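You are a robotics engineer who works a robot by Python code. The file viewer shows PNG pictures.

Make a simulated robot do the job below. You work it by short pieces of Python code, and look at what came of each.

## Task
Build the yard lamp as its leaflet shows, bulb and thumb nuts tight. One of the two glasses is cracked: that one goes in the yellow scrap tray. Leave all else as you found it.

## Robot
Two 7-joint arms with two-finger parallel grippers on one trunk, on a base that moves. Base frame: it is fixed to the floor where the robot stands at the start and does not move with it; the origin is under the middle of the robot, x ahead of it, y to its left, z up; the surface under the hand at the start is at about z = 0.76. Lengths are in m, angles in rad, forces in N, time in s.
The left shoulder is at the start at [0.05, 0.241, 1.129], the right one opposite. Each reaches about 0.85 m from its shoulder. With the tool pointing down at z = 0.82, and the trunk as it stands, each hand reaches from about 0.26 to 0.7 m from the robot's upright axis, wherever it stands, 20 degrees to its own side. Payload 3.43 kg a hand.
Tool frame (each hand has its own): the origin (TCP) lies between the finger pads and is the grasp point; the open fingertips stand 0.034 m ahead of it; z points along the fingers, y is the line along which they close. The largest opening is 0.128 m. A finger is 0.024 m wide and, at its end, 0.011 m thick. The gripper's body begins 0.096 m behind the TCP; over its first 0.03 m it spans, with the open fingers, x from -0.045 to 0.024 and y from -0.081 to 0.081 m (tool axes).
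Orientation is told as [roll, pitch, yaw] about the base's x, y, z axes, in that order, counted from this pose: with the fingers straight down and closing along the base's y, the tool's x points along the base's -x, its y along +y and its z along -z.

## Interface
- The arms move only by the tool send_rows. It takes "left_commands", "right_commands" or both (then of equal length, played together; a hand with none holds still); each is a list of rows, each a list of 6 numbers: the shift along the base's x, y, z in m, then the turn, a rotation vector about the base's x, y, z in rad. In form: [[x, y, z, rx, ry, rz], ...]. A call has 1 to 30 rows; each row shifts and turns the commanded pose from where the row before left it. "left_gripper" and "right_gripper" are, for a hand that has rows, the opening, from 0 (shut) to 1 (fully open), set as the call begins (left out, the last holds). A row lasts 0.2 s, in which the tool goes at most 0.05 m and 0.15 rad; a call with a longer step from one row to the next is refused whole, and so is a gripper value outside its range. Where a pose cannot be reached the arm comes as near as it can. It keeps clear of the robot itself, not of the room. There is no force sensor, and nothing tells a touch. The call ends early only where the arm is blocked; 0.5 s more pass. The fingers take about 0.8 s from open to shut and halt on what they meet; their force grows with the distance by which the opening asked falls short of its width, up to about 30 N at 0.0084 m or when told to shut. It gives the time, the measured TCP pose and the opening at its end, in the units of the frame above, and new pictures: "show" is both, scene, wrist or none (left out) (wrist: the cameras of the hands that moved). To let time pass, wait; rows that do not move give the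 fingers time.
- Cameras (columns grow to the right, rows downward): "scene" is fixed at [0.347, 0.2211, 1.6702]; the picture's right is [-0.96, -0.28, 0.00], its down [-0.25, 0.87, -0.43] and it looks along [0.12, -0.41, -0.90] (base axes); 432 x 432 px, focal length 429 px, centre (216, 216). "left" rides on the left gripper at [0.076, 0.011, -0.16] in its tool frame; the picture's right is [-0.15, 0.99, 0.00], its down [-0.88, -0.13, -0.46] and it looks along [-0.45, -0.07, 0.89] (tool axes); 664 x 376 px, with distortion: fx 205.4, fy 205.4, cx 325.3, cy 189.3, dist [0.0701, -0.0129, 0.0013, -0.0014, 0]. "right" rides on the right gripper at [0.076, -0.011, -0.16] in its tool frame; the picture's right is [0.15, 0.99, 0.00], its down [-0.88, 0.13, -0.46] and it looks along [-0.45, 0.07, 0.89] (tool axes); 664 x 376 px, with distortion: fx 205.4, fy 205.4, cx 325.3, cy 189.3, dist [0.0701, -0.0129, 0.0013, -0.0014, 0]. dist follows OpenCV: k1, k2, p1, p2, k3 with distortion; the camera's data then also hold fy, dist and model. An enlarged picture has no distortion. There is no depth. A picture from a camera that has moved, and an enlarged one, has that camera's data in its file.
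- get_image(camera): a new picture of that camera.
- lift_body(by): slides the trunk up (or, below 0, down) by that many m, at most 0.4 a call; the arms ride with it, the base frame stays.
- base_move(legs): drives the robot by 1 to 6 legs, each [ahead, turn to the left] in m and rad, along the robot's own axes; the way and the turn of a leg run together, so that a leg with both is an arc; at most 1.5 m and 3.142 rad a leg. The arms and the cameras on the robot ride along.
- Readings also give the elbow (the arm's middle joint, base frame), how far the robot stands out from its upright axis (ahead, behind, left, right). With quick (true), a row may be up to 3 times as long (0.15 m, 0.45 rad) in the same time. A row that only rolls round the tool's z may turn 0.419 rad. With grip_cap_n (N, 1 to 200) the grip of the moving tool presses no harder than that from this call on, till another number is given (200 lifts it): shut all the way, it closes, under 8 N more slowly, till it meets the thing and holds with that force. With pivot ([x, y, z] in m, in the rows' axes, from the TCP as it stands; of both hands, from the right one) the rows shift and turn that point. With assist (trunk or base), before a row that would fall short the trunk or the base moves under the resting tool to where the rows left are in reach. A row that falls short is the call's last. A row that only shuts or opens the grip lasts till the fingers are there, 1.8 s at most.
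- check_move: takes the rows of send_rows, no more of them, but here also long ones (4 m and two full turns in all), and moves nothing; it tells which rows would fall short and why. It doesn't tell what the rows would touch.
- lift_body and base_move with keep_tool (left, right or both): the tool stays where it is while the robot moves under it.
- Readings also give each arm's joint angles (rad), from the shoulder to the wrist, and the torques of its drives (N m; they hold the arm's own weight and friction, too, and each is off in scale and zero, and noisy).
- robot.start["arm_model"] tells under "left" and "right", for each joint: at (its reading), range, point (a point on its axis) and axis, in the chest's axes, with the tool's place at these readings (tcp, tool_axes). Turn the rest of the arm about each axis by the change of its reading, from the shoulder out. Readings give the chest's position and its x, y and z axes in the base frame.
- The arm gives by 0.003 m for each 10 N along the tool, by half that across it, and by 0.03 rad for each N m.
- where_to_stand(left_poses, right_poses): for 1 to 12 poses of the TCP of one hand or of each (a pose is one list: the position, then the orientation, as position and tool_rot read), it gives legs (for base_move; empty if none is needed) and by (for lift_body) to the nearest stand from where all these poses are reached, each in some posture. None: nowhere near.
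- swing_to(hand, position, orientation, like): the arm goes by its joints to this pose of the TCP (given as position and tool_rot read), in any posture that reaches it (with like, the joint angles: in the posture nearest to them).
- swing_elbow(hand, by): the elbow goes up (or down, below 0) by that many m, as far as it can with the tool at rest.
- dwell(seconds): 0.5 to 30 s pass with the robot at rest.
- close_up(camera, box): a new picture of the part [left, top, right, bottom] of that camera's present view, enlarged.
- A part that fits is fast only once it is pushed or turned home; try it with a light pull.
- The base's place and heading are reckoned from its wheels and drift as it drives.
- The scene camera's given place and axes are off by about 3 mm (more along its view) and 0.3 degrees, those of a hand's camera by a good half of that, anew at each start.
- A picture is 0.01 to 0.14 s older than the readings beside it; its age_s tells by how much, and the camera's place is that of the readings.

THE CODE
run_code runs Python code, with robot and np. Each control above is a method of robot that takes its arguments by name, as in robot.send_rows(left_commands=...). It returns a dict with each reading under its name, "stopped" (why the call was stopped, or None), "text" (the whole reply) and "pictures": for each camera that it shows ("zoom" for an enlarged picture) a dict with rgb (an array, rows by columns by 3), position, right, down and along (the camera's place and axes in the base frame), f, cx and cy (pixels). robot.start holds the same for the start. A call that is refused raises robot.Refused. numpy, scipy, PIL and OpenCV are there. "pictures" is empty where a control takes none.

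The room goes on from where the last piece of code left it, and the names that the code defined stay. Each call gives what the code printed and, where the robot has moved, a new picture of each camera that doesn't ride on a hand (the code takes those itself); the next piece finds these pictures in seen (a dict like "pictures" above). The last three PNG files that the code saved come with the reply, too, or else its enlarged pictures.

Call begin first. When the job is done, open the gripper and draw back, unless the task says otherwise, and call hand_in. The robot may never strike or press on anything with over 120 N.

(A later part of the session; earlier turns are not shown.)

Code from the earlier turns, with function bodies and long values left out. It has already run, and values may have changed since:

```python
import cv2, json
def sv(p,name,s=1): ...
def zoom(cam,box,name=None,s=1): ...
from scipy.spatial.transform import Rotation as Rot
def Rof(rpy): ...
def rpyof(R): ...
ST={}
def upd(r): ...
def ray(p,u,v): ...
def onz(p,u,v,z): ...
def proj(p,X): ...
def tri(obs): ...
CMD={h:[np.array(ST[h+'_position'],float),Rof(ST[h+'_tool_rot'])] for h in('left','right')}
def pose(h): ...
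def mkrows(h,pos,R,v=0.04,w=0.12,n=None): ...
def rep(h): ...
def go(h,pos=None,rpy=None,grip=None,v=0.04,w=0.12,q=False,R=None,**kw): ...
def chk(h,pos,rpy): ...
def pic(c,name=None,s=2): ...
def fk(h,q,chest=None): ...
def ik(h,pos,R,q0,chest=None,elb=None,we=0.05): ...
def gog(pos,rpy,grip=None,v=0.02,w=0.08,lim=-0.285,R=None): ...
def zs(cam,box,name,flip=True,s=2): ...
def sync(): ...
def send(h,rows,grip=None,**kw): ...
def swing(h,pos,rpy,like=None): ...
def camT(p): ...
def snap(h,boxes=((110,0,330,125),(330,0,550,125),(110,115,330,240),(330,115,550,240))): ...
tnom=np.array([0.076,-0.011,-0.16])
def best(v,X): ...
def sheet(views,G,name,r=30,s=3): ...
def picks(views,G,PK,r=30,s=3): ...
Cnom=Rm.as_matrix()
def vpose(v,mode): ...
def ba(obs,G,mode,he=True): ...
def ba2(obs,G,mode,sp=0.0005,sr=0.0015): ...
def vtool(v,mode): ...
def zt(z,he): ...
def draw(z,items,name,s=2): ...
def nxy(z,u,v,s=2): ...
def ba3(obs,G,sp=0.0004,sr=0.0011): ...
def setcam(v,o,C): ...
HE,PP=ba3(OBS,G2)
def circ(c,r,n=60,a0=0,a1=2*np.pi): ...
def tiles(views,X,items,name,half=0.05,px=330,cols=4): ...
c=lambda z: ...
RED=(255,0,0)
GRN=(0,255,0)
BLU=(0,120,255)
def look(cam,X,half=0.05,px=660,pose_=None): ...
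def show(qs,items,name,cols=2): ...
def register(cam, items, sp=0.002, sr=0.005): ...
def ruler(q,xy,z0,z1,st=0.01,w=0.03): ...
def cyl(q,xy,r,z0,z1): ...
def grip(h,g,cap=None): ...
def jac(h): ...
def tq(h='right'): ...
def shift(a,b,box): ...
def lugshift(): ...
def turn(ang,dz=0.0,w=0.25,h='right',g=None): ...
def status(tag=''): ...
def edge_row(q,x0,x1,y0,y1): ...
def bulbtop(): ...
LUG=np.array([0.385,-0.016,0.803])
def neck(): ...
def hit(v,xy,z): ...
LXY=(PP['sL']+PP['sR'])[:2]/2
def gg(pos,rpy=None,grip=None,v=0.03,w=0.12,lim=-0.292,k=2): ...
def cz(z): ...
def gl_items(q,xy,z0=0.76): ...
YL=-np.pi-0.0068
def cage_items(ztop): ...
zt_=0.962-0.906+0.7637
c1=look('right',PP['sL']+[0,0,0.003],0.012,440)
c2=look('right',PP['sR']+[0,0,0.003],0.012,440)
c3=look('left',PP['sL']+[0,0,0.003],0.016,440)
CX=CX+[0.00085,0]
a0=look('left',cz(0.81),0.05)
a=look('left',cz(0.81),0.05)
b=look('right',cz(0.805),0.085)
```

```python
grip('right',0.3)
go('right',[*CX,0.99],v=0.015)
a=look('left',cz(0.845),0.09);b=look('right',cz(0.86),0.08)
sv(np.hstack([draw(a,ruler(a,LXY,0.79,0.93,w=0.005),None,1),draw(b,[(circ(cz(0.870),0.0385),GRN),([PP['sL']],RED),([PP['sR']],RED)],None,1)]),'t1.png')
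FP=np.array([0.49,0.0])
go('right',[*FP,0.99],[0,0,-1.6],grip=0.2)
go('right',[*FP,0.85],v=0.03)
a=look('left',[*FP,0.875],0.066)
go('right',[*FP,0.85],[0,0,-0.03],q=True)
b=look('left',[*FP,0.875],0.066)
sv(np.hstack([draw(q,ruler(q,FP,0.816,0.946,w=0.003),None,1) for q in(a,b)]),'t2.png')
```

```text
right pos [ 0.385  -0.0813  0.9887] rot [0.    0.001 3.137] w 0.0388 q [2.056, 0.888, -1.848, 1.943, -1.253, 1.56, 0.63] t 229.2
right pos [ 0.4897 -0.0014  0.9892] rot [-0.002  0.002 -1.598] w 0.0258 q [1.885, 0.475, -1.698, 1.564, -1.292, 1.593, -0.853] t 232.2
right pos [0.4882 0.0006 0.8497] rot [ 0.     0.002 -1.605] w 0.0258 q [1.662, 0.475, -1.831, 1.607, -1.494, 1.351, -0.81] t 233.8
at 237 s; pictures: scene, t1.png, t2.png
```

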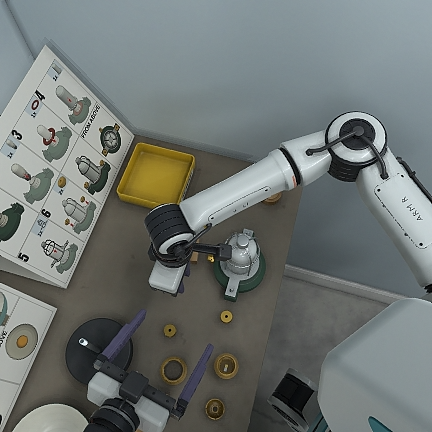

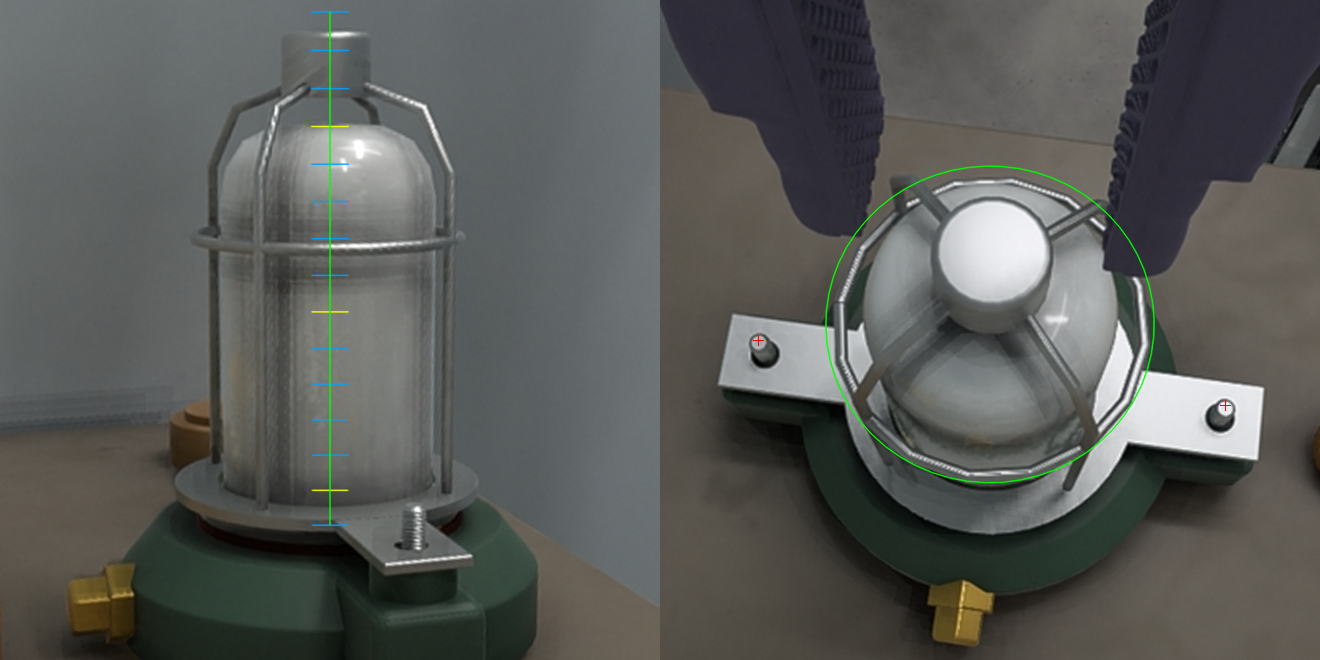

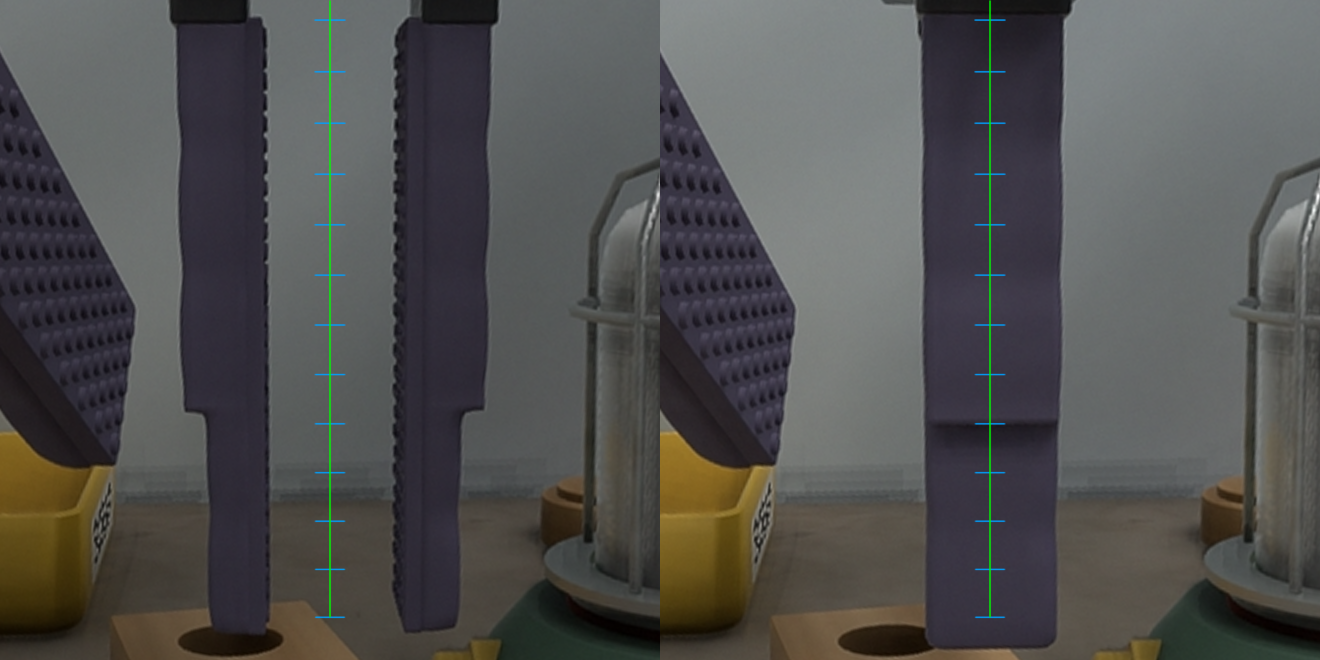

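```python
N1=PP['n1'][:2]
go('right',[0.47,0.02,0.90],[0,0,-1.3],grip=0.3,q=True)
go('right',[*N1,0.87],[0,0,-1.3])
go('right',[*N1,0.7988],v=0.015)
a=look('left',[*N1,0.772],0.035);b=look('right',[*N1,0.77],0.035)
show([a,b],[(circ([*N1,0.7746],0.0127),GRN),([[*N1,0.76],[*N1,0.80]],BLU)],'t1.png')
```

```text
right pos [0.3818 0.0322 0.868 ] rot [ 0.004 -0.002 -1.297] w 0.0388 q [1.754, 0.634, -1.843, 2.089, -1.527, 1.354, -0.798] t 240.5
right pos [0.3821 0.0326 0.7974] rot [-0.001  0.    -1.297] w 0.0388 q [1.611, 0.595, -1.944, 2.035, -1.703, 1.243, -0.773] t 241.9
at 242 s; pictures: scene, t1.png
```

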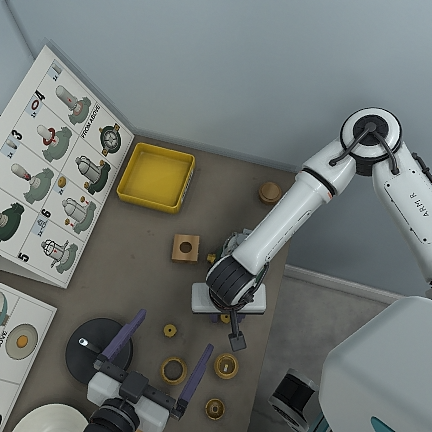

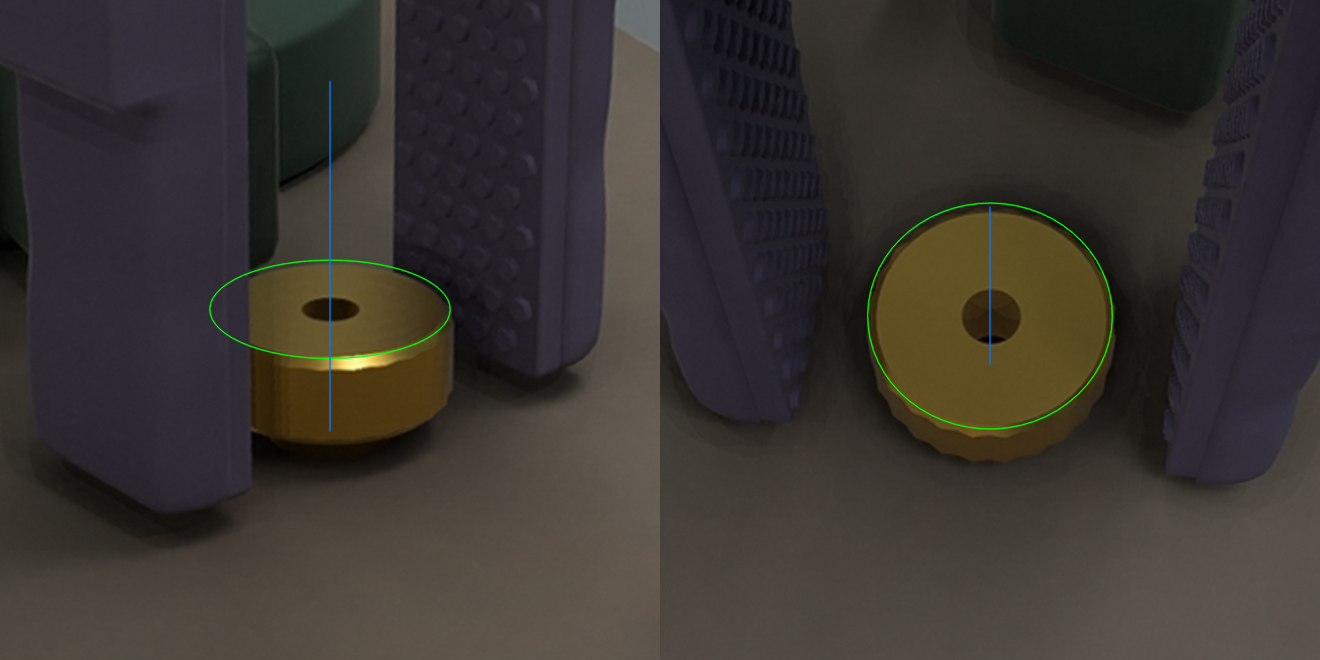

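```python
print(grip('right',0,20));send('right',[[0]*6]*2);print(ST['right_width'])
go('right',[*N1,0.81],v=0.006,q=True)
go('right',[*N1,0.865],v=0.02,q=True)
SL=PP['sL'][:2];Y0=-np.pi/2-0.007
go('right',[*SL,0.865],[0,0,Y0+0.15],v=0.015,q=True)
go('right',[*SL,0.8575],v=0.004)
zb=0.8575-0.0388
a=look('left',[*SL,0.82],0.025);b=look('right',[*SL,0.82],0.025)
show([a,b],[(circ([*SL,zb+0.0146],0.003),GRN),(circ([*SL,zb],0.007),GRN),([[*SL,0.80],[*SL,0.84]],BLU),([PP['sL']],RED)],'t1.png');print(ST['right_width'])
```

```text
0.0249
0.0249
right pos [ 0.3839 -0.0168  0.8566] rot [ 0.004 -0.003 -1.427] w 0.0249 q [1.738, 0.75, -1.883, 2.054, -1.557, 1.34, -0.817] t 247.6
0.0249
at 248 s; pictures: scene, t1.png
```

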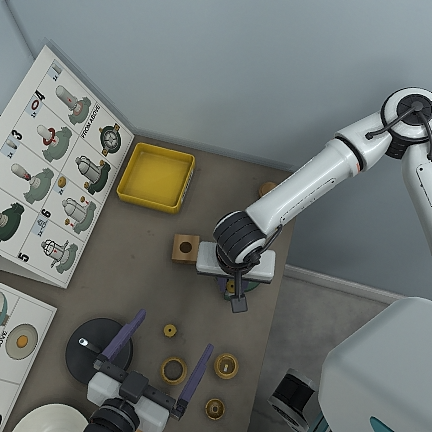

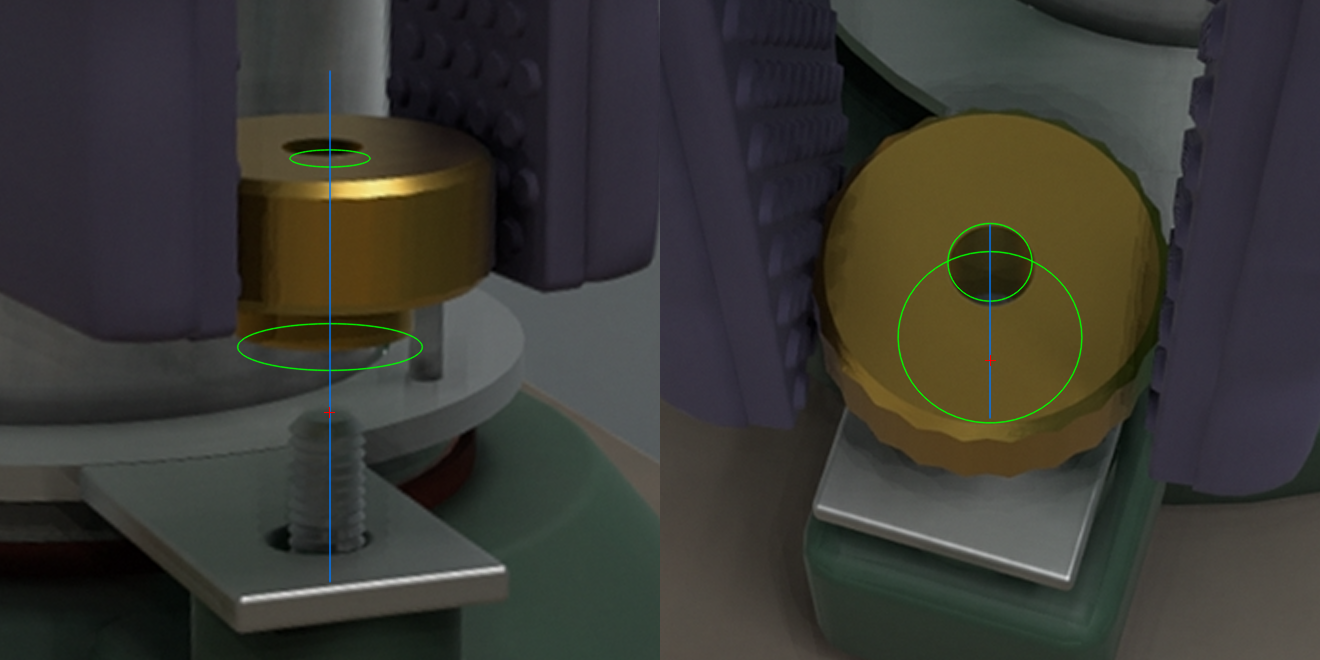

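```python
NX=SL+[-0.0002,-0.0004]
go('right',[*NX,0.856],[0,0,Y0+0.72],q=True)
qs=[look('left',[*SL,0.82],0.025,440)]
for z in(0.852,0.8505,0.849):
    go('right',[*NX,z],v=0.0015,q=True);print(z,pose('right')[0],tq())
    qs.append(look('left',[*SL,0.82],0.025,440))
qs.append(look('right',[*SL,0.82],0.025,440));qs.append(look('left',[SL[0],SL[1]-0.02,0.86],0.06,440))
sv(np.vstack([np.hstack([draw(q,ruler(q,SL,0.80,0.84,w=0.002) if i+j<4 else [],None,1) for j,q in enumerate(qs[i:i+3])]) for i in(0,3)]),'t1.png')
```

```text
0.852 [ 0.3846 -0.017   0.8515] [13.45  1.58  6.61 -0.29 -0.24 -0.11  0.07]
0.8505 [ 0.383  -0.0165  0.8497] [13.13  0.99  6.57 -0.35 -0.28 -0.14  0.01]
0.849 [ 0.3847 -0.0162  0.8497] [12.56  1.08  6.02 -0.06 -0.26  0.08  0.  ]
at 251 s; pictures: scene, t1.png
```

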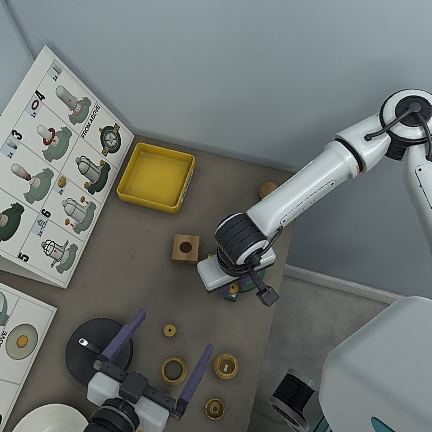

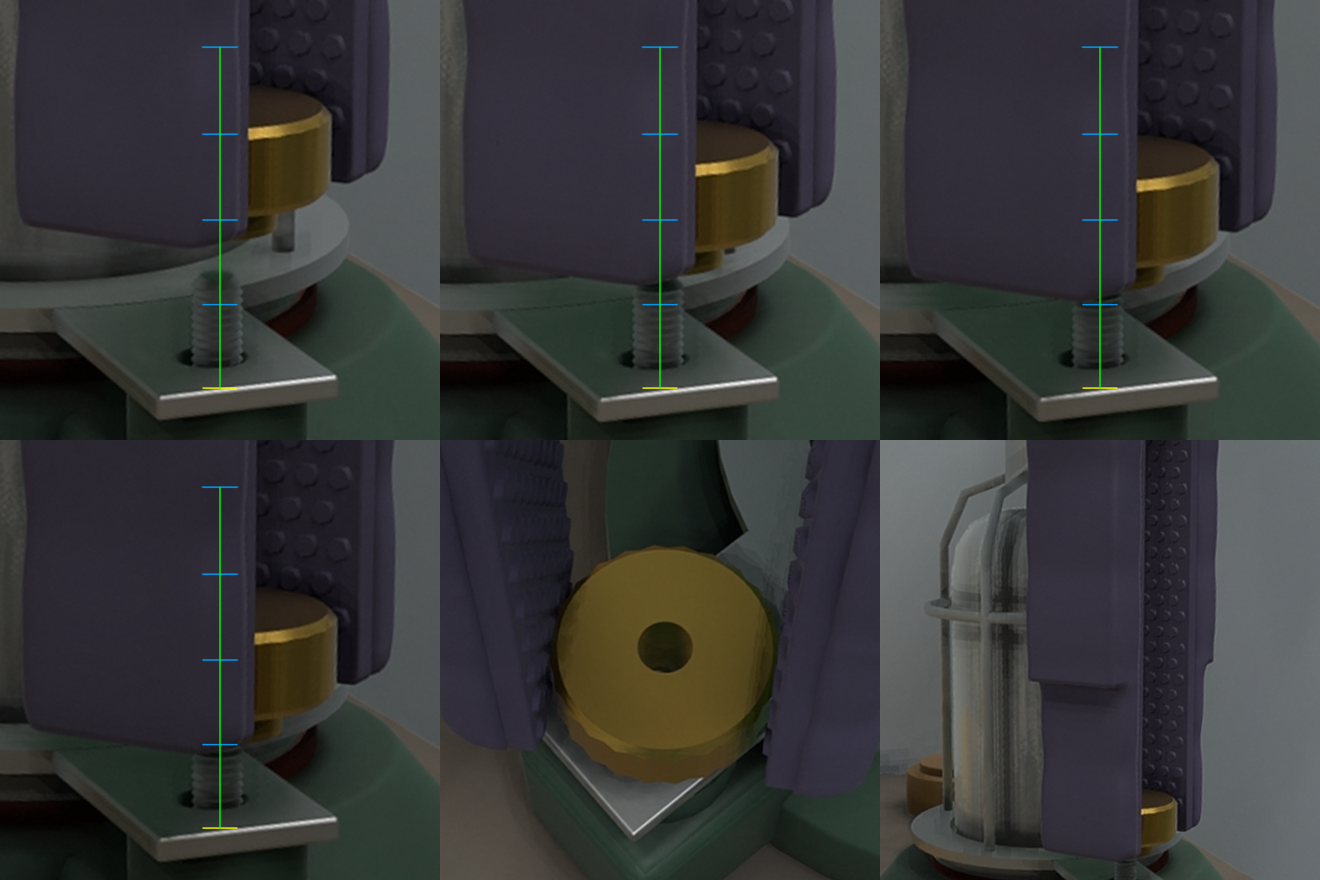

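```python
def nutz():
    q=look('left',[*SL,0.82],0.025,660);im=q['rgb'].astype(float)
    m=(im[...,0]>im[...,2]*1.8+8)&(im[...,0]>im[...,1]*1.05)&(im[...,0]>25)
    return q
qs=[]
for z in(0.848,0.847,0.846):
    go('right',[*NX,z],v=0.001,q=True);print(z,pose('right')[0],tq())
    qs.append(look('left',[*SL,0.82],0.025,440))
    if tq()[0]<11.3: break
sv(np.hstack([draw(q,ruler(q,SL,0.80,0.84,w=0.002),None,1) for q in qs]),'t1.png')
```

```text
0.848 [ 0.3857 -0.0159  0.8466] [12.91  1.54  6.4   0.17 -0.27  0.07 -0.03]
0.847 [ 0.3848 -0.0161  0.8455] [13.3   1.16  5.74 -0.06 -0.15  0.66 -0.01]
0.846 [ 0.3848 -0.016   0.8455] [12.86  0.94  6.07 -0.74 -0.2   0.22  0.04]
at 252 s; pictures: scene, t1.png
```

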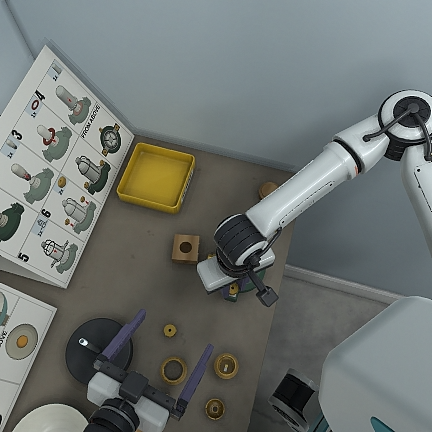

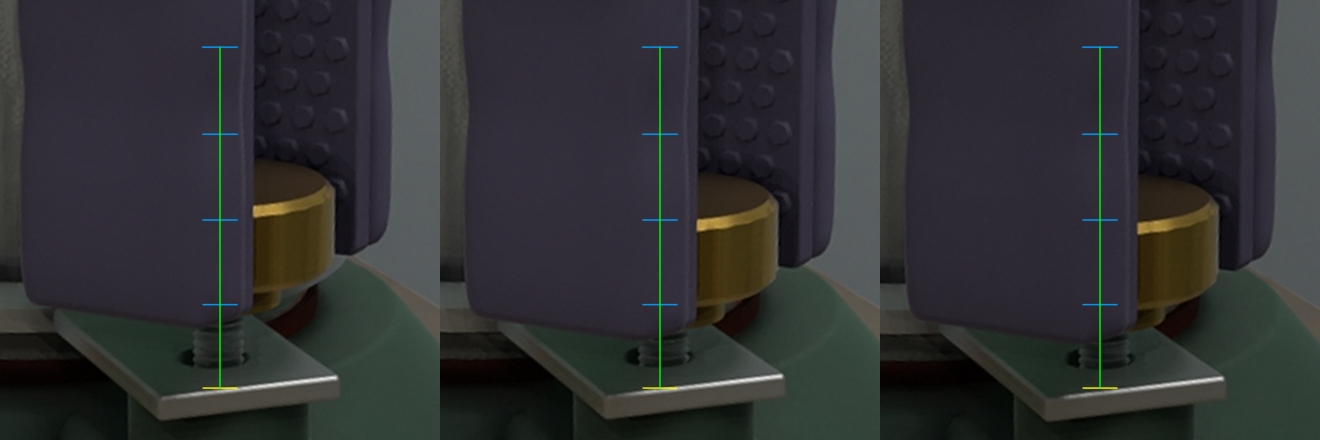

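```python
REFLUG=look('left',LUG,0.025,500)
def lugshift():
    s,m=shift(REFLUG,look('left',LUG,0.025,500),(130,330,400,480));return s*0.1,round(m,2)
qs=[]
for i in range(3):
    turn(-0.48,-0.0001,w=0.16);status()
    qs.append(look('left',[*SL,0.82],0.025,440))
ims=[draw(q,ruler(q,SL,0.80,0.84,w=0.002),None,1) for q in qs]
ims+=[draw(look('left',PP['n2'],0.015,440),[([PP['n2']],RED)],None,1),look('right',[*SL,0.82],0.025,440)['rgb'],look('left',[SL[0],SL[1]-0.02,0.86],0.06,440)['rgb']]
sv(np.vstack([np.hstack(ims[:3]),np.hstack(ims[3:])]),'t1.png')
```

```text
z 0.8459 dP [-0.7 -0.6 -0.4] dR [ 2. -3. -1.] q7 -0.904 tq [12.82  1.1   6.55 -1.07 -0.41  0.06  0.02] w 0.0249 lug (array([0. , 0.4]), 0.98)
 z 0.8458 dP [-0.  -1.8  0.1] dR [ 0. -0. -3.] q7 -0.424 tq [13.65  1.63  7.03 -1.58 -0.91  0.06  0.04] w 0.0249 lug (array([-0.1,  0.1]), 0.94)
 z 0.8457 dP [-0.3 -1.7  0.1] dR [3. 3. 2.] q7 0.049 tq [13.81  1.37  7.5  -1.45 -1.03 -0.1   0.03] w 0.0249 lug (array([0.5, 0.2]), 0.86)
at 255 s; pictures: scene, t1.png
```

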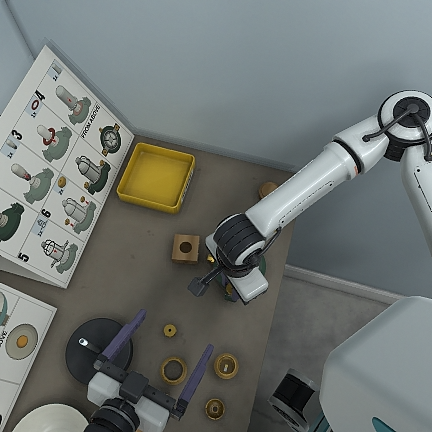

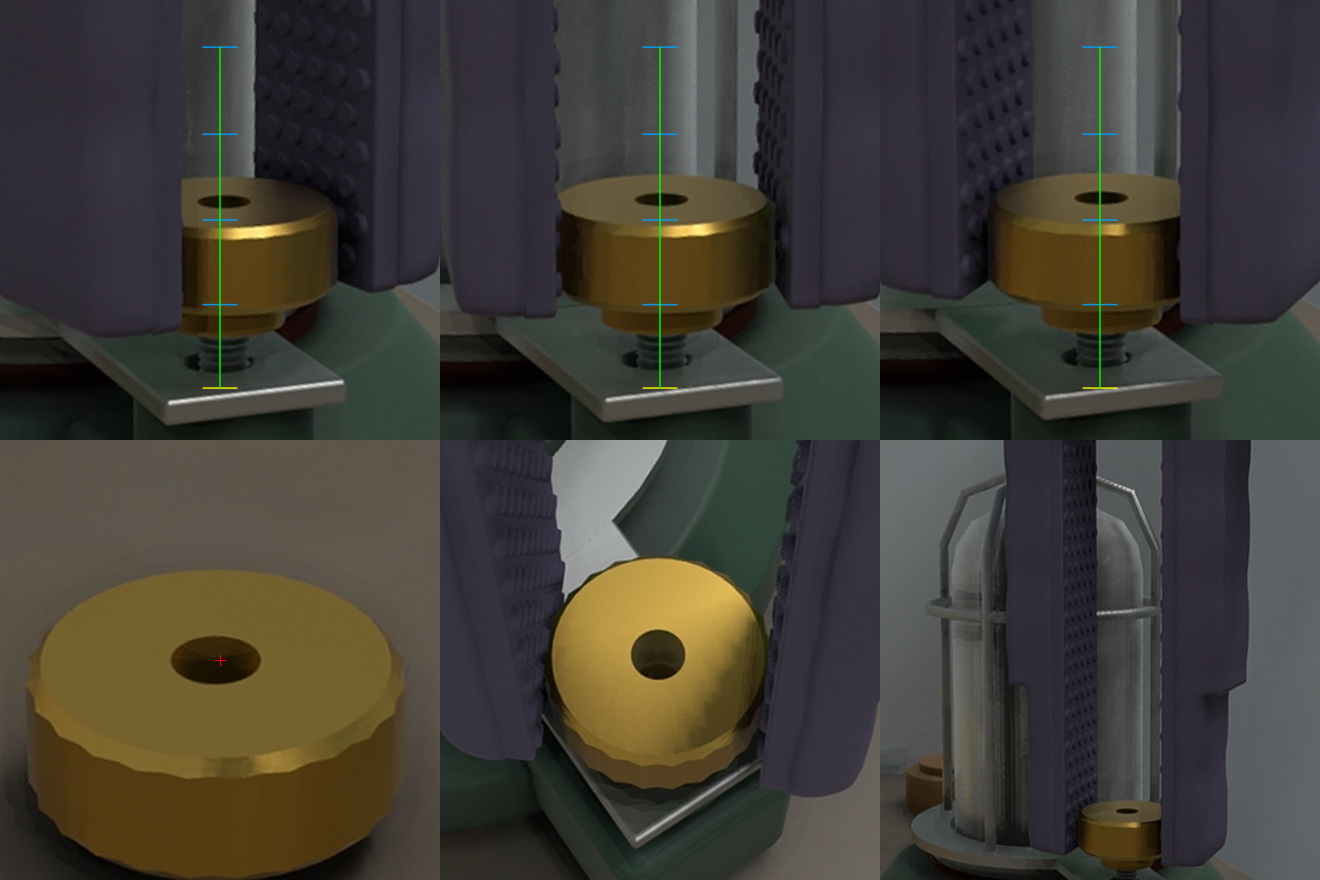

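```python
OPEN=0.255
def stroke(dz,amp=1.40,cap=20,nseg=1,lim=0.15):
    grip('right',OPEN)
    y=rpyof(CMD['right'][1])[2]
    back=(YM+amp/2-y+np.pi)%(2*np.pi)-np.pi
    turn(back,0,w=0.36)
    grip('right',0,cap)
    for i in range(nseg):
        turn(-amp/nseg,dz/nseg,w=0.24)
        if abs(tq()[6])>lim: break
    return tq()[6]
def nutmeas():
    q=look('left',[*SL,0.815],0.02,600);g=cv2.cvtColor(q['rgb'],cv2.COLOR_RGB2GRAY).astype(float)
    sub=cv2.GaussianBlur(g,(0,0),2)[170:290,255:355];thr=(sub.min()+np.median(sub))/2
    n,lab,st,cen=cv2.connectedComponentsWithStats((sub<thr).astype(np.uint8));i=lab[np.unravel_index(sub.argmin(),sub.shape)]
    hx,hy=cen[i]+[255,170]
    col=g[480:590,290:310].mean(1);j=col.argmax();w=col[j-3:j+4]-col[j-3:j+4].min();ey=480+(w*np.arange(j-3,j+4)).sum()/w.sum()
    return q,round((hx-300)/15,2),round(hy/15,2),round((ey-hy)/15,2)
YM=Y0
qs=[];m=nutmeas();print(m[1:]);qs.append(m[0])
for i in range(3):
    t=stroke(-0.0002,nseg=2);status();m=nutmeas();print(m[1:]);qs.append(m[0])
    if abs(t)>0.15: break
show(qs,[],'t1.png',2)
```

```text
(np.float64(0.07), np.float64(12.63), np.float64(22.0))
 z 0.8455 dP [-2.2 -0.8 -1.5] dR [3. 3. 2.] q7 0.031 tq [14.37  1.22  7.58 -0.85 -0.53 -0.64  0.05] w 0.0248 lug (array([ 0.3, -0.3]), 0.85)
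(np.float64(0.01), np.float64(12.35), np.float64(21.33))
 z 0.8453 dP [-2.1 -0.8  0.4] dR [-0.  1. -3.] q7 0.04 tq [15.29  1.69  7.77 -1.31 -0.75 -0.27 -0.03] w 0.025 lug (array([0.8, 0.6]), 0.85)
(np.float64(0.24), np.float64(13.46), np.float64(21.14))
 z 0.8451 dP [-2.6 -2.7  0.1] dR [-0.  3.  2.] q7 0.03 tq [14.28  0.58  7.01 -1.48 -0.95 -0.18  0.01] w 0.025 lug (array([0.5, 0.4]), 0.85)
(np.float64(0.1), np.float64(13.54), np.float64(20.9))
at 270 s; pictures: scene, t1.png
```

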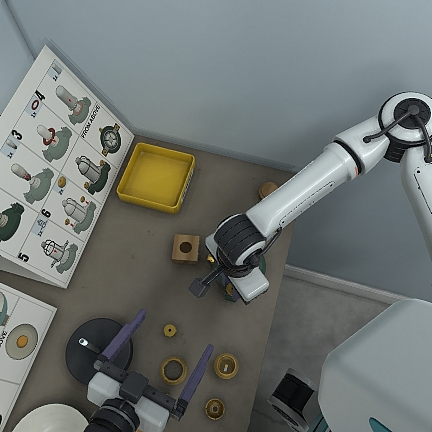

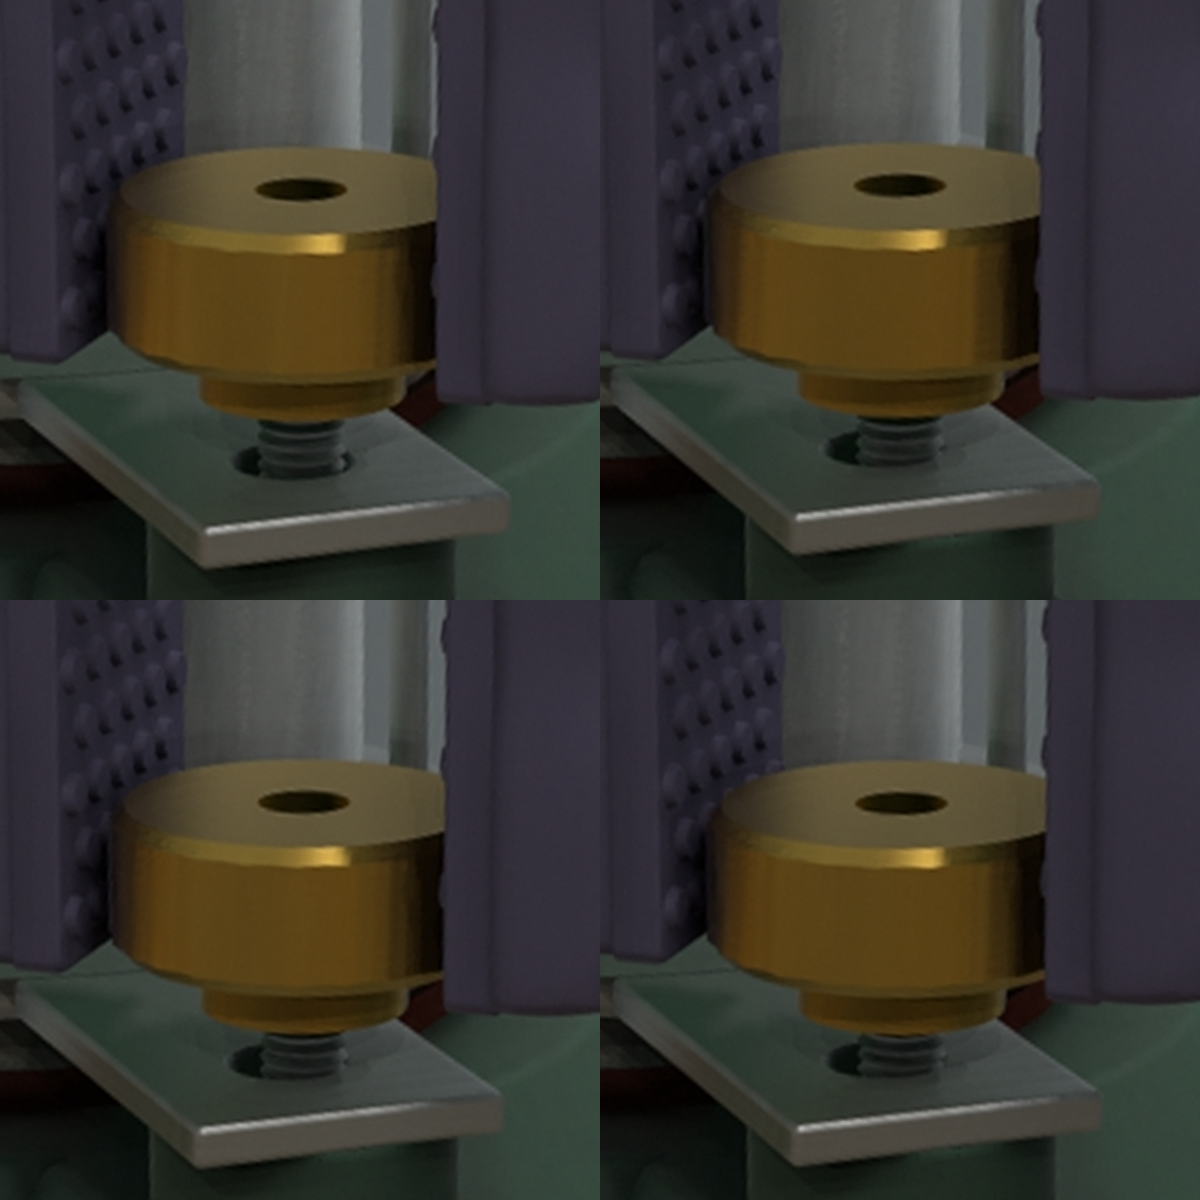

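```python
def toolcam(q):
    return q
def nut_in_tool(ztool,half=0.02):
    # nut's top hole in the right camera, in tool axes, assuming its distance along the tool
    P,Rt=CMD['right'];X=P+Rt@np.array([0,0,ztool])
    r=upd(robot.get_image(camera='right'));p=r['pictures']['right']
    Ce=Cnom@Rot.from_rotvec(HE[3:]).as_matrix()
    pt=dict(p,position=tnom+HE[:3],right=Ce[:,0],down=Ce[:,1],along=Ce[:,2])
    u,v=proj(pt,[0,0,ztool])[0]
    z=zt(zoom('right',[int(u-35),int(v-20),int(u+35),int(v+20)]),HE)
    im=z['rgb'].astype(float);g=cv2.GaussianBlur(im[...,0],(0,0),1.5);u0,v0=proj(z,[0,0,ztool])[0].astype(int)
    R_=62;sub=g[v0-R_:v0+R_,u0-R_:u0+R_]
    gx,gy=cv2.Sobel(sub,cv2.CV_64F,1,0),cv2.Sobel(sub,cv2.CV_64F,0,1)
    best_=None
    for dx in np.arange(-0.003,0.00301,0.0001):
        for dy in np.arange(-0.003,0.00301,0.0001):
            uv=proj(z,circ([dx,dy,ztool],0.00305,24)[:-1])-[u0-R_,v0-R_];cc=uv.mean(0);n=(uv-cc)/np.linalg.norm(uv-cc,axis=1)[:,None]
            ii=np.clip(np.round(uv).astype(int),0,2*R_-1);s=np.tanh((gx[ii[:,1],ii[:,0]]*n[:,0]+gy[ii[:,1],ii[:,0]]*n[:,1])/60).sum()
            if best_ is None or s>best_[0]: best_=(s,dx,dy)
    s,dx,dy=best_
    return np.array([dx,dy]),s,draw(z,[(circ([dx,dy,ztool],0.00305),GRN),([[0,0,ztool]],RED)],None,1)
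d0,s0,im0=nut_in_tool(0.0240);print('held',d0*1e3,s0)
grip('right',OPEN);ims=[im0]
for i in range(3):
    d,s,im=nut_in_tool(0.0240);ims.append(im);Rt=CMD['right'][1]
    print(rpyof(Rt)[2],'tool',d*1e3,'world',(Rt@np.r_[d,0])[:2]*1e3,s,tq())
    if i<2: turn(0.7)
sv(np.vstack([np.hstack(ims[:2]),np.hstack(ims[2:])]),'t1.png')
```

```text
held [ 2.  -0.1] 22.885292346180243
-2.2777963267948964 tool [ 1.7 -1.8] world [-0.2643  2.4617] 22.982503114562768 [13.43  0.77  6.31 -0.07 -0.15 -0.04 -0.01]
-1.5777963267948936 tool [ 2.4 -0.7] world [-0.6832  2.4048] 18.6042915522879 [12.79  0.57  6.73 -0.64 -0.17 -0.11 -0.1 ]
-0.8777963267949018 tool [2.2 0.1] world [-1.3285  1.7564] 20.351338082024455 [13.    1.19  6.79 -0.16 -0.22 -0.05 -0.06]
at 273 s; pictures: scene, t1.png
```

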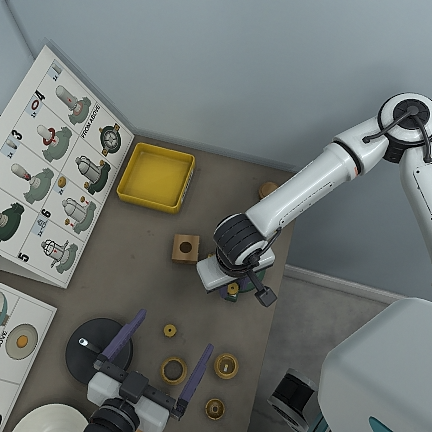

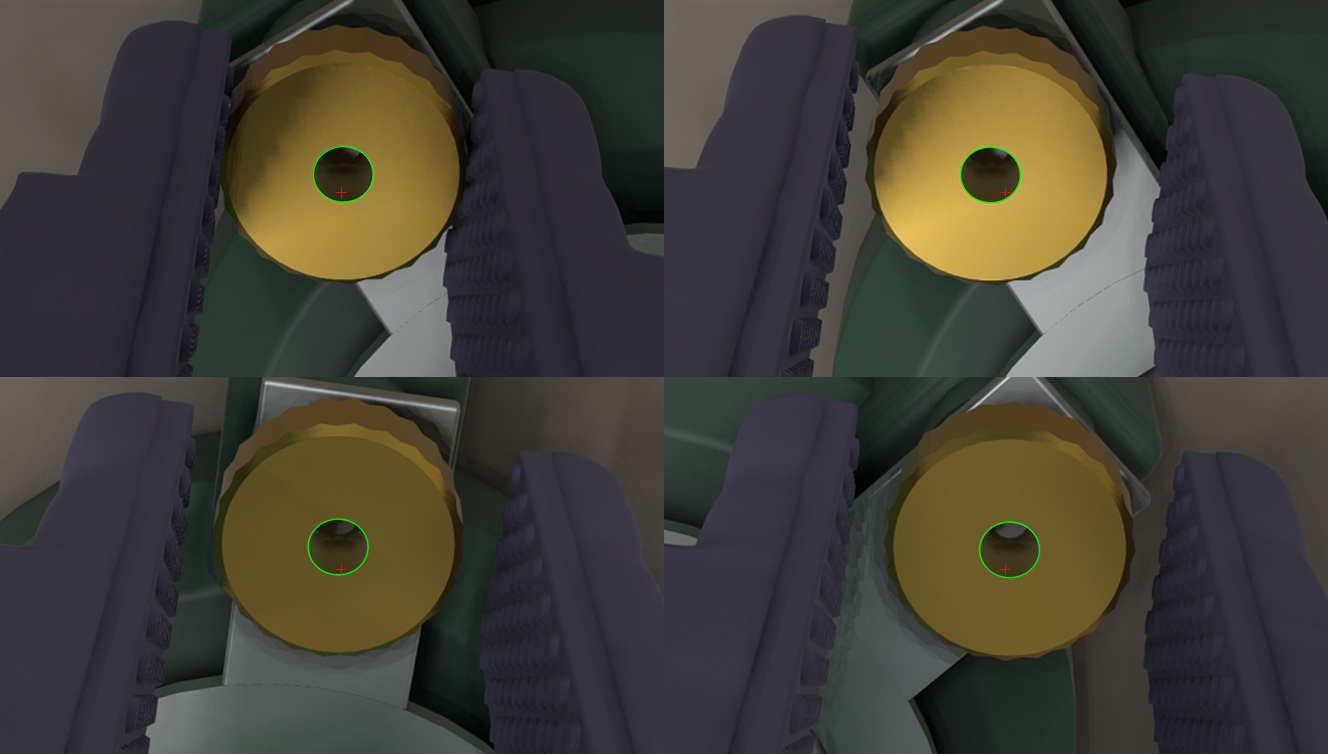

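```python
go('right',CMD['right'][0]+[-0.0008,0.0015,0],q=True)
def cstroke(dz,amp=1.40,cap=20,nseg=2,lim=0.14,zt_=0.025,centre=True):
    grip('right',OPEN)
    A=[];b=[]
    if centre:
        d,s,_=nut_in_tool(zt_);A.append(CMD['right'][1][:2,1]);b.append(d[1]);s0=s;x0=d[0]
    y=rpyof(CMD['right'][1])[2]
    back=(YM+amp/2-y+np.pi)%(2*np.pi)-np.pi
    if abs(back)>0.01: turn(back,0,w=0.36)
    if centre and abs(back)>0.8:
        d,s,_=nut_in_tool(zt_);A.append(CMD['right'][1][:2,1]);b.append(d[1])
        e=np.linalg.solve(np.array(A),np.array(b));print('  off',(e*1e3).round(1),'toolx',round(x0*1e3,1),round(d[0]*1e3,1),round(s0),round(s))
        if min(s,s0)>15 and 0.0004<np.linalg.norm(e)<0.003: go('right',CMD['right'][0]+np.r_[0.7*e,0],q=True)
    grip('right',0,cap)
    for i in range(nseg):
        turn(-amp/nseg,dz/nseg,w=0.24)
        if abs(tq()[6])>lim: break
    return tq()[6]
for i in range(7):
    t=cstroke(-0.00022);status();m=nutmeas();print(m[1:])
    if abs(t)>0.14: break
show([m[0],look('left',cz(0.85),0.09,600)],[],'t1.png',2)
```

```text
z 0.8449 dP [-0.6 -1.   0.7] dR [-2. -2. -2.] q7 0.044 tq [12.62  1.92  6.06  0.21  0.14  0.56  0.05] w 0.0248 lug (array([ 0.9, -0.1]), 0.85)
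(np.float64(0.45), np.float64(13.13), np.float64(20.71))
  off [0.4 0.3] toolx -0.0 0.2 23 20
 z 0.8447 dP [-0.6 -1.5  0.1] dR [-2.  1. -3.] q7 0.044 tq [14.26  0.85  7.63 -0.02 -0.2  -0.18 -0.07] w 0.0248 lug (array([0.9, 0.6]), 0.84)
(np.float64(0.38), np.float64(14.02), np.float64(20.53))
  off [-0.  0.] toolx -0.0 -0.4 23 20
 z 0.8444 dP [-1.4 -1.1 -0.3] dR [-2. -6. -0.] q7 0.049 tq [13.52  1.29  6.88  0.03 -0.16  0.51  0.1 ] w 0.0246 lug (array([1.5, 1. ]), 0.84)
(np.float64(0.94), np.float64(14.62), np.float64(20.38))
  off [ 0.3 -0.7] toolx -0.3 -0.4 23 20
 z 0.8442 dP [-0.3 -1.   2.1] dR [-3. -0. -3.] q7 0.044 tq [12.84  1.64  6.73  0.38 -0.36 -0.13 -0.01] w 0.0253 lug (array([0.8, 0.6]), 0.85)
(np.float64(0.34), np.float64(14.48), np.float64(20.08))
  off [0.1 0.5] toolx 0.6 0.4 23 20
 z 0.8440 dP [-1.7 -2.   1.7] dR [-3. -3.  2.] q7 0.044 tq [12.66  2.06  6.76  0.03 -0.37 -0.17 -0.04] w 0.0249 lug (array([0.8, 0.6]), 0.85)
(np.float64(0.34), np.float64(14.75), np.float64(19.87))
  off [-0.3  0. ] toolx 0.4 0.2 23 20
 z 0.8438 dP [-1.5 -2.1  1.6] dR [ 3.  3. -5.] q7 0.037 tq [13.02  2.39  6.87  0.01 -0.24 -0.04  0.02] w 0.0247 lug (array([0.9, 0.6]), 0.85)
(np.float64(0.39), np.float64(14.86), np.float64(19.65))
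  off [-0.4 -0.3] toolx 0.3 0.2 23 20
 z 0.8436 dP [-0.2 -1.   2.1] dR [ 4. -3. -1.] q7 0.031 tq [12.56  3.    6.11  0.65 -0.06  0.56  0.06] w 0.0244 lug (array([1. , 0.5]), 0.85)
(np.float64(0.53), np.float64(15.04), np.float64(19.46))
at 312 s; pictures: scene, t1.png
```

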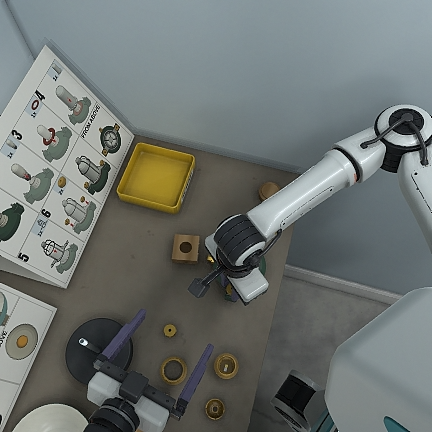

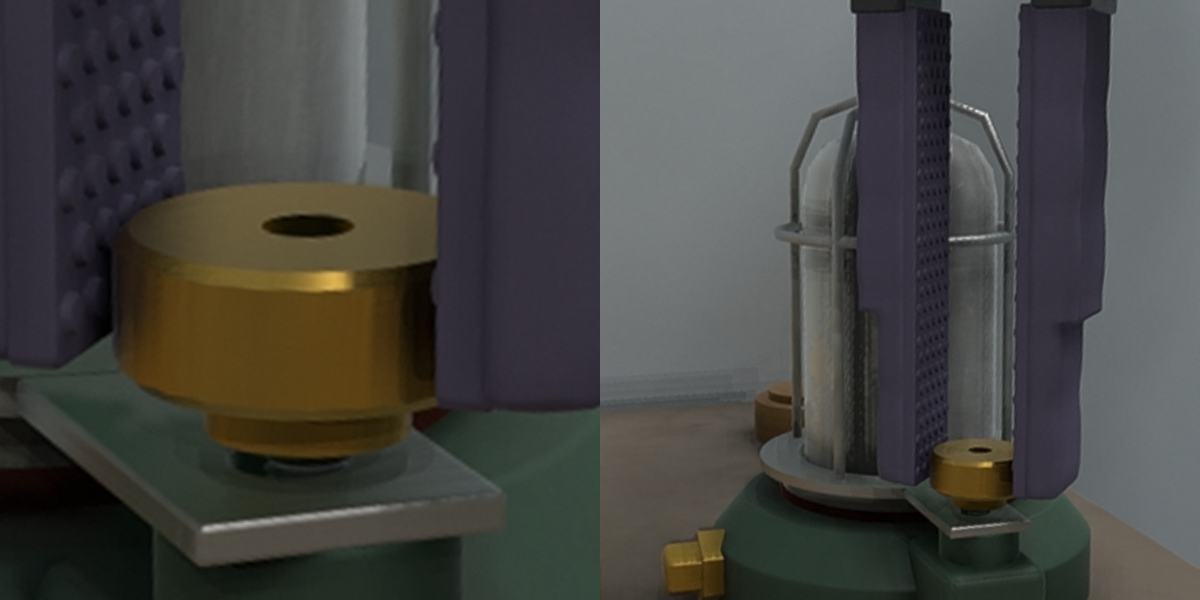

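```python
_send=send
def send(h,rows,grip=None,**kw):
    cum=np.round(np.cumsum(np.array(rows,float),0),4);rows=np.round(np.diff(np.vstack([np.zeros(6),cum]),axis=0),4).tolist()
    return _send(h,rows,grip,**kw)
print(ST['chest position'],ST['right_elbow'])
grip('right',OPEN)
CMD['right'][0][2]+=0.0021
go('right',CMD['right'][0]+[0,0,-0.0018],q=True);status()
for i in range(8):
    t=cstroke(-0.0002,nseg=2,zt_=0.0255);status();m=nutmeas();print(m[1:])
    if abs(t)>0.14: break
show([m[0],look('left',cz(0.85),0.09,600)],[],'t1.png',2)
```

```text
[0.0841, 0.283, 1.1492] [0.1784, -0.2328, 1.1219]
 z 0.8439 dP [-0.6 -1.7  0.6] dR [ 2. -5. -6.] q7 0.031 tq [12.7   1.04  6.65  0.52 -0.28 -0.16 -0.05] w 0.0329 lug (array([0.5, 0.5]), 0.79)
  off [ 0.5 -0. ] toolx 0.1 -0.7 22 20
 z 0.8437 dP [-0.4 -0.9 -0.4] dR [-4.  2. -4.] q7 0.028 tq [12.65  2.42  7.04  0.6  -0.21 -0.18 -0.01] w 0.025 lug (array([0.9, 0.4]), 0.83)
(np.float64(0.35), np.float64(15.05), np.float64(19.23))
  off [-0.1 -0.1] toolx -0.4 -0.2 23 20
 z 0.8435 dP [-1.5 -0.7 -1.4] dR [-4.  1. -7.] q7 0.035 tq [12.65  1.69  7.12  0.11 -0.38 -0.05  0.  ] w 0.0251 lug (array([1.3, 1. ]), 0.81)
(np.float64(0.62), np.float64(15.95), np.float64(19.03))
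  off [-0.1 -0.2] toolx -0.1 -0.2 23 20
 z 0.8433 dP [-1.4 -0.6 -1.5] dR [ 0. -1. -2.] q7 0.026 tq [12.38  2.59  6.64  1.06 -0.23 -0.07 -0.03] w 0.025 lug (array([1. , 0.7]), 0.82)
(np.float64(0.36), np.float64(15.78), np.float64(18.79))
  off [ 0.1 -0. ] toolx -0.3 -0.1 23 20
 z 0.8431 dP [-1.6 -0.7 -1.3] dR [-1. -2. -8.] q7 0.037 tq [12.68  1.57  6.75  0.26 -0.29  0.   -0.02] w 0.0247 lug (array([1.2, 0.6]), 0.81)
(np.float64(0.54), np.float64(15.98), np.float64(18.59))
  off [-0.3 -0.4] toolx -0.0 -0.1 23 20
 z 0.8429 dP [-1.6 -1.3 -1. ] dR [-4.  0. -6.] q7 0.033 tq [13.05  1.91  7.23  0.59 -0.37 -0.12 -0.02] w 0.0248 lug (array([0.9, 0.5]), 0.81)
(np.float64(0.31), np.float64(16.11), np.float64(18.35))
  off [0.2 0.4] toolx 0.1 0.2 22 20
 z 0.8427 dP [-0.6 -1.4 -1.5] dR [-2.  1. -5.] q7 0.035 tq [12.9   1.88  7.    0.81 -0.39 -0.15  0.07] w 0.025 lug (array([1.1, 0.5]), 0.8)
(np.float64(0.46), np.float64(16.24), np.float64(18.16))
  off [-0.1 -0.1] toolx 0.1 0.1 22 20
 z 0.8425 dP [-0.6 -0.5 -1.2] dR [ -1.   1. -11.] q7 0.038 tq [15.39  2.35  8.41  0.53 -0.38 -0.04 -0.05] w 0.0251 lug (array([1.1, 0.5]), 0.79)
(np.float64(0.45), np.float64(16.39), np.float64(17.96))
  off [-0.2 -0.1] toolx 0.1 -0.2 23 20
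 z 0.8423 dP [-0.7 -1.   0.7] dR [-1. -2. -6.] q7 0.031 tq [14.09  2.29  7.78  0.32 -0.43  0.11 -0.01] w 0.0248 lug (array([1.2, 0.7]), 0.79)
(np.float64(0.48), np.float64(16.83), np.float64(17.72))
at 356 s; pictures: scene, t1.png
```

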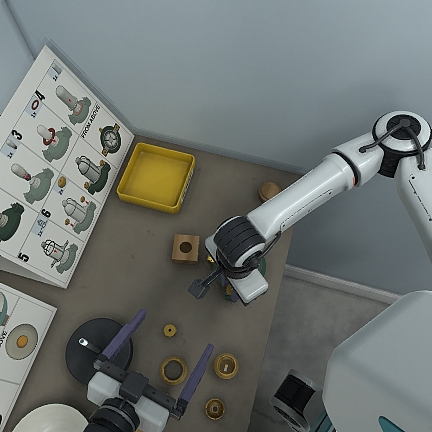

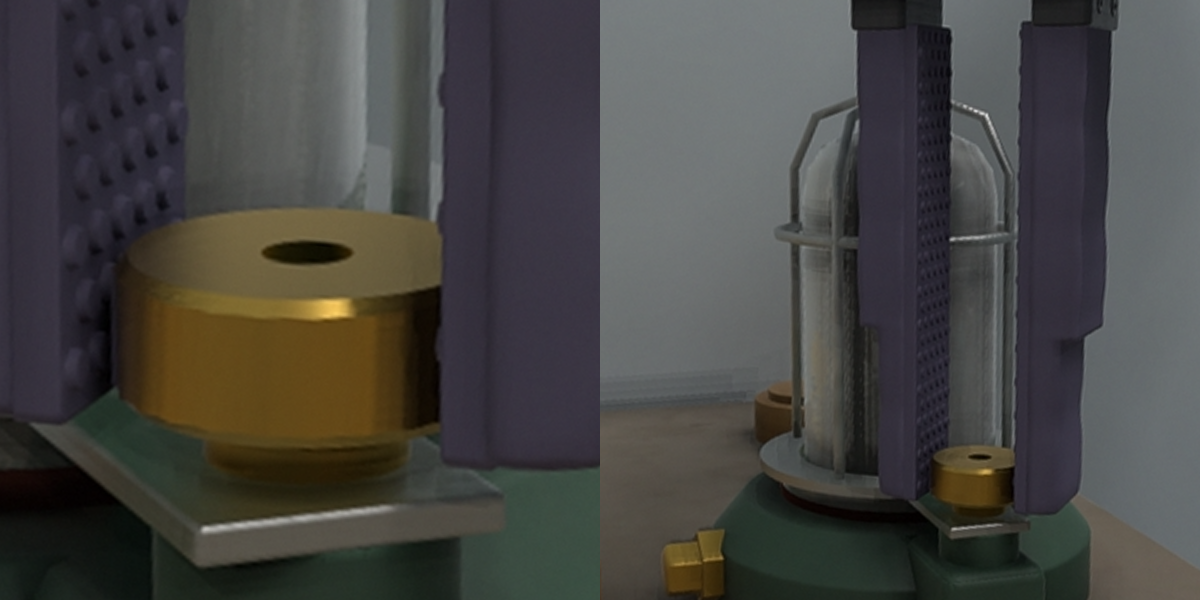

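```python
GLAND=np.array([LXY[0]+0.066,LXY[1],0.776]);REFG=look('left',GLAND,0.025,500)
def gshift():
    s,m=shift(REFG,look('left',GLAND,0.025,500),(150,150,350,350));return s*0.1,round(m,2)
for i in range(5):
    t=cstroke(-0.0002,nseg=7,zt_=0.0255,lim=0.14);status();m=nutmeas();print(m[1:],gshift())
    if abs(t)>0.14: break
show([m[0],look('left',cz(0.85),0.09,600)],[],'t1.png',2);print(rpyof(CMD['right'][1])[2]-YM)
```

```text
off [-1.  -0.5] toolx -0.1 -0.6 23 20
 z 0.8423 dP [-0.6 -0.9 -0.3] dR [-3. -1. -8.] q7 0.031 tq [12.63  2.21  6.33  1.   -0.24 -0.15  0.04] w 0.0247 lug (array([1.1, 0.6]), 0.8)
(np.float64(0.43), np.float64(17.04), np.float64(17.5)) (array([-0.1,  0. ]), 1.0)
  off [ 0.5 -0.5] toolx 1.0 0.4 22 20
 z 0.8423 dP [-0.8 -0.7 -0.1] dR [-3. -0. -7.] q7 0.031 tq [12.49  1.97  7.24  0.81 -0.18 -0.03  0.  ] w 0.0249 lug (array([1. , 0.7]), 0.81)
(np.float64(0.35), np.float64(17.29), np.float64(17.27)) (array([-0.2,  0. ]), 0.99)
  off [0.6 0.7] toolx -0.0 0.5 23 20
 z 0.8423 dP [-3.1 -1.2 -1. ] dR [-2.  3. -7.] q7 0.03 tq [13.29  0.95  7.77  0.26 -0.65 -0.81  0.06] w 0.025 lug (array([0.9, 0.7]), 0.8)
(np.float64(0.26), np.float64(17.54), np.float64(17.07)) (array([-0.3,  0.1]), 0.99)
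  off [-1.  -0.1] toolx -0.5 0.6 23 20
 z 0.8423 dP [-0.4  0.3 -0.6] dR [-1.  1. -3.] q7 -0.372 tq [12.82  2.47  6.25  0.54 -0.09  0.05  0.18] w 0.0249 lug (array([0.4, 0.2]), 0.88)
(np.float64(0.51), np.float64(17.51), np.float64(17.04)) (array([0., 0.]), 1.0)
-0.29999999999999516
at 385 s; pictures: scene, t1.png
```

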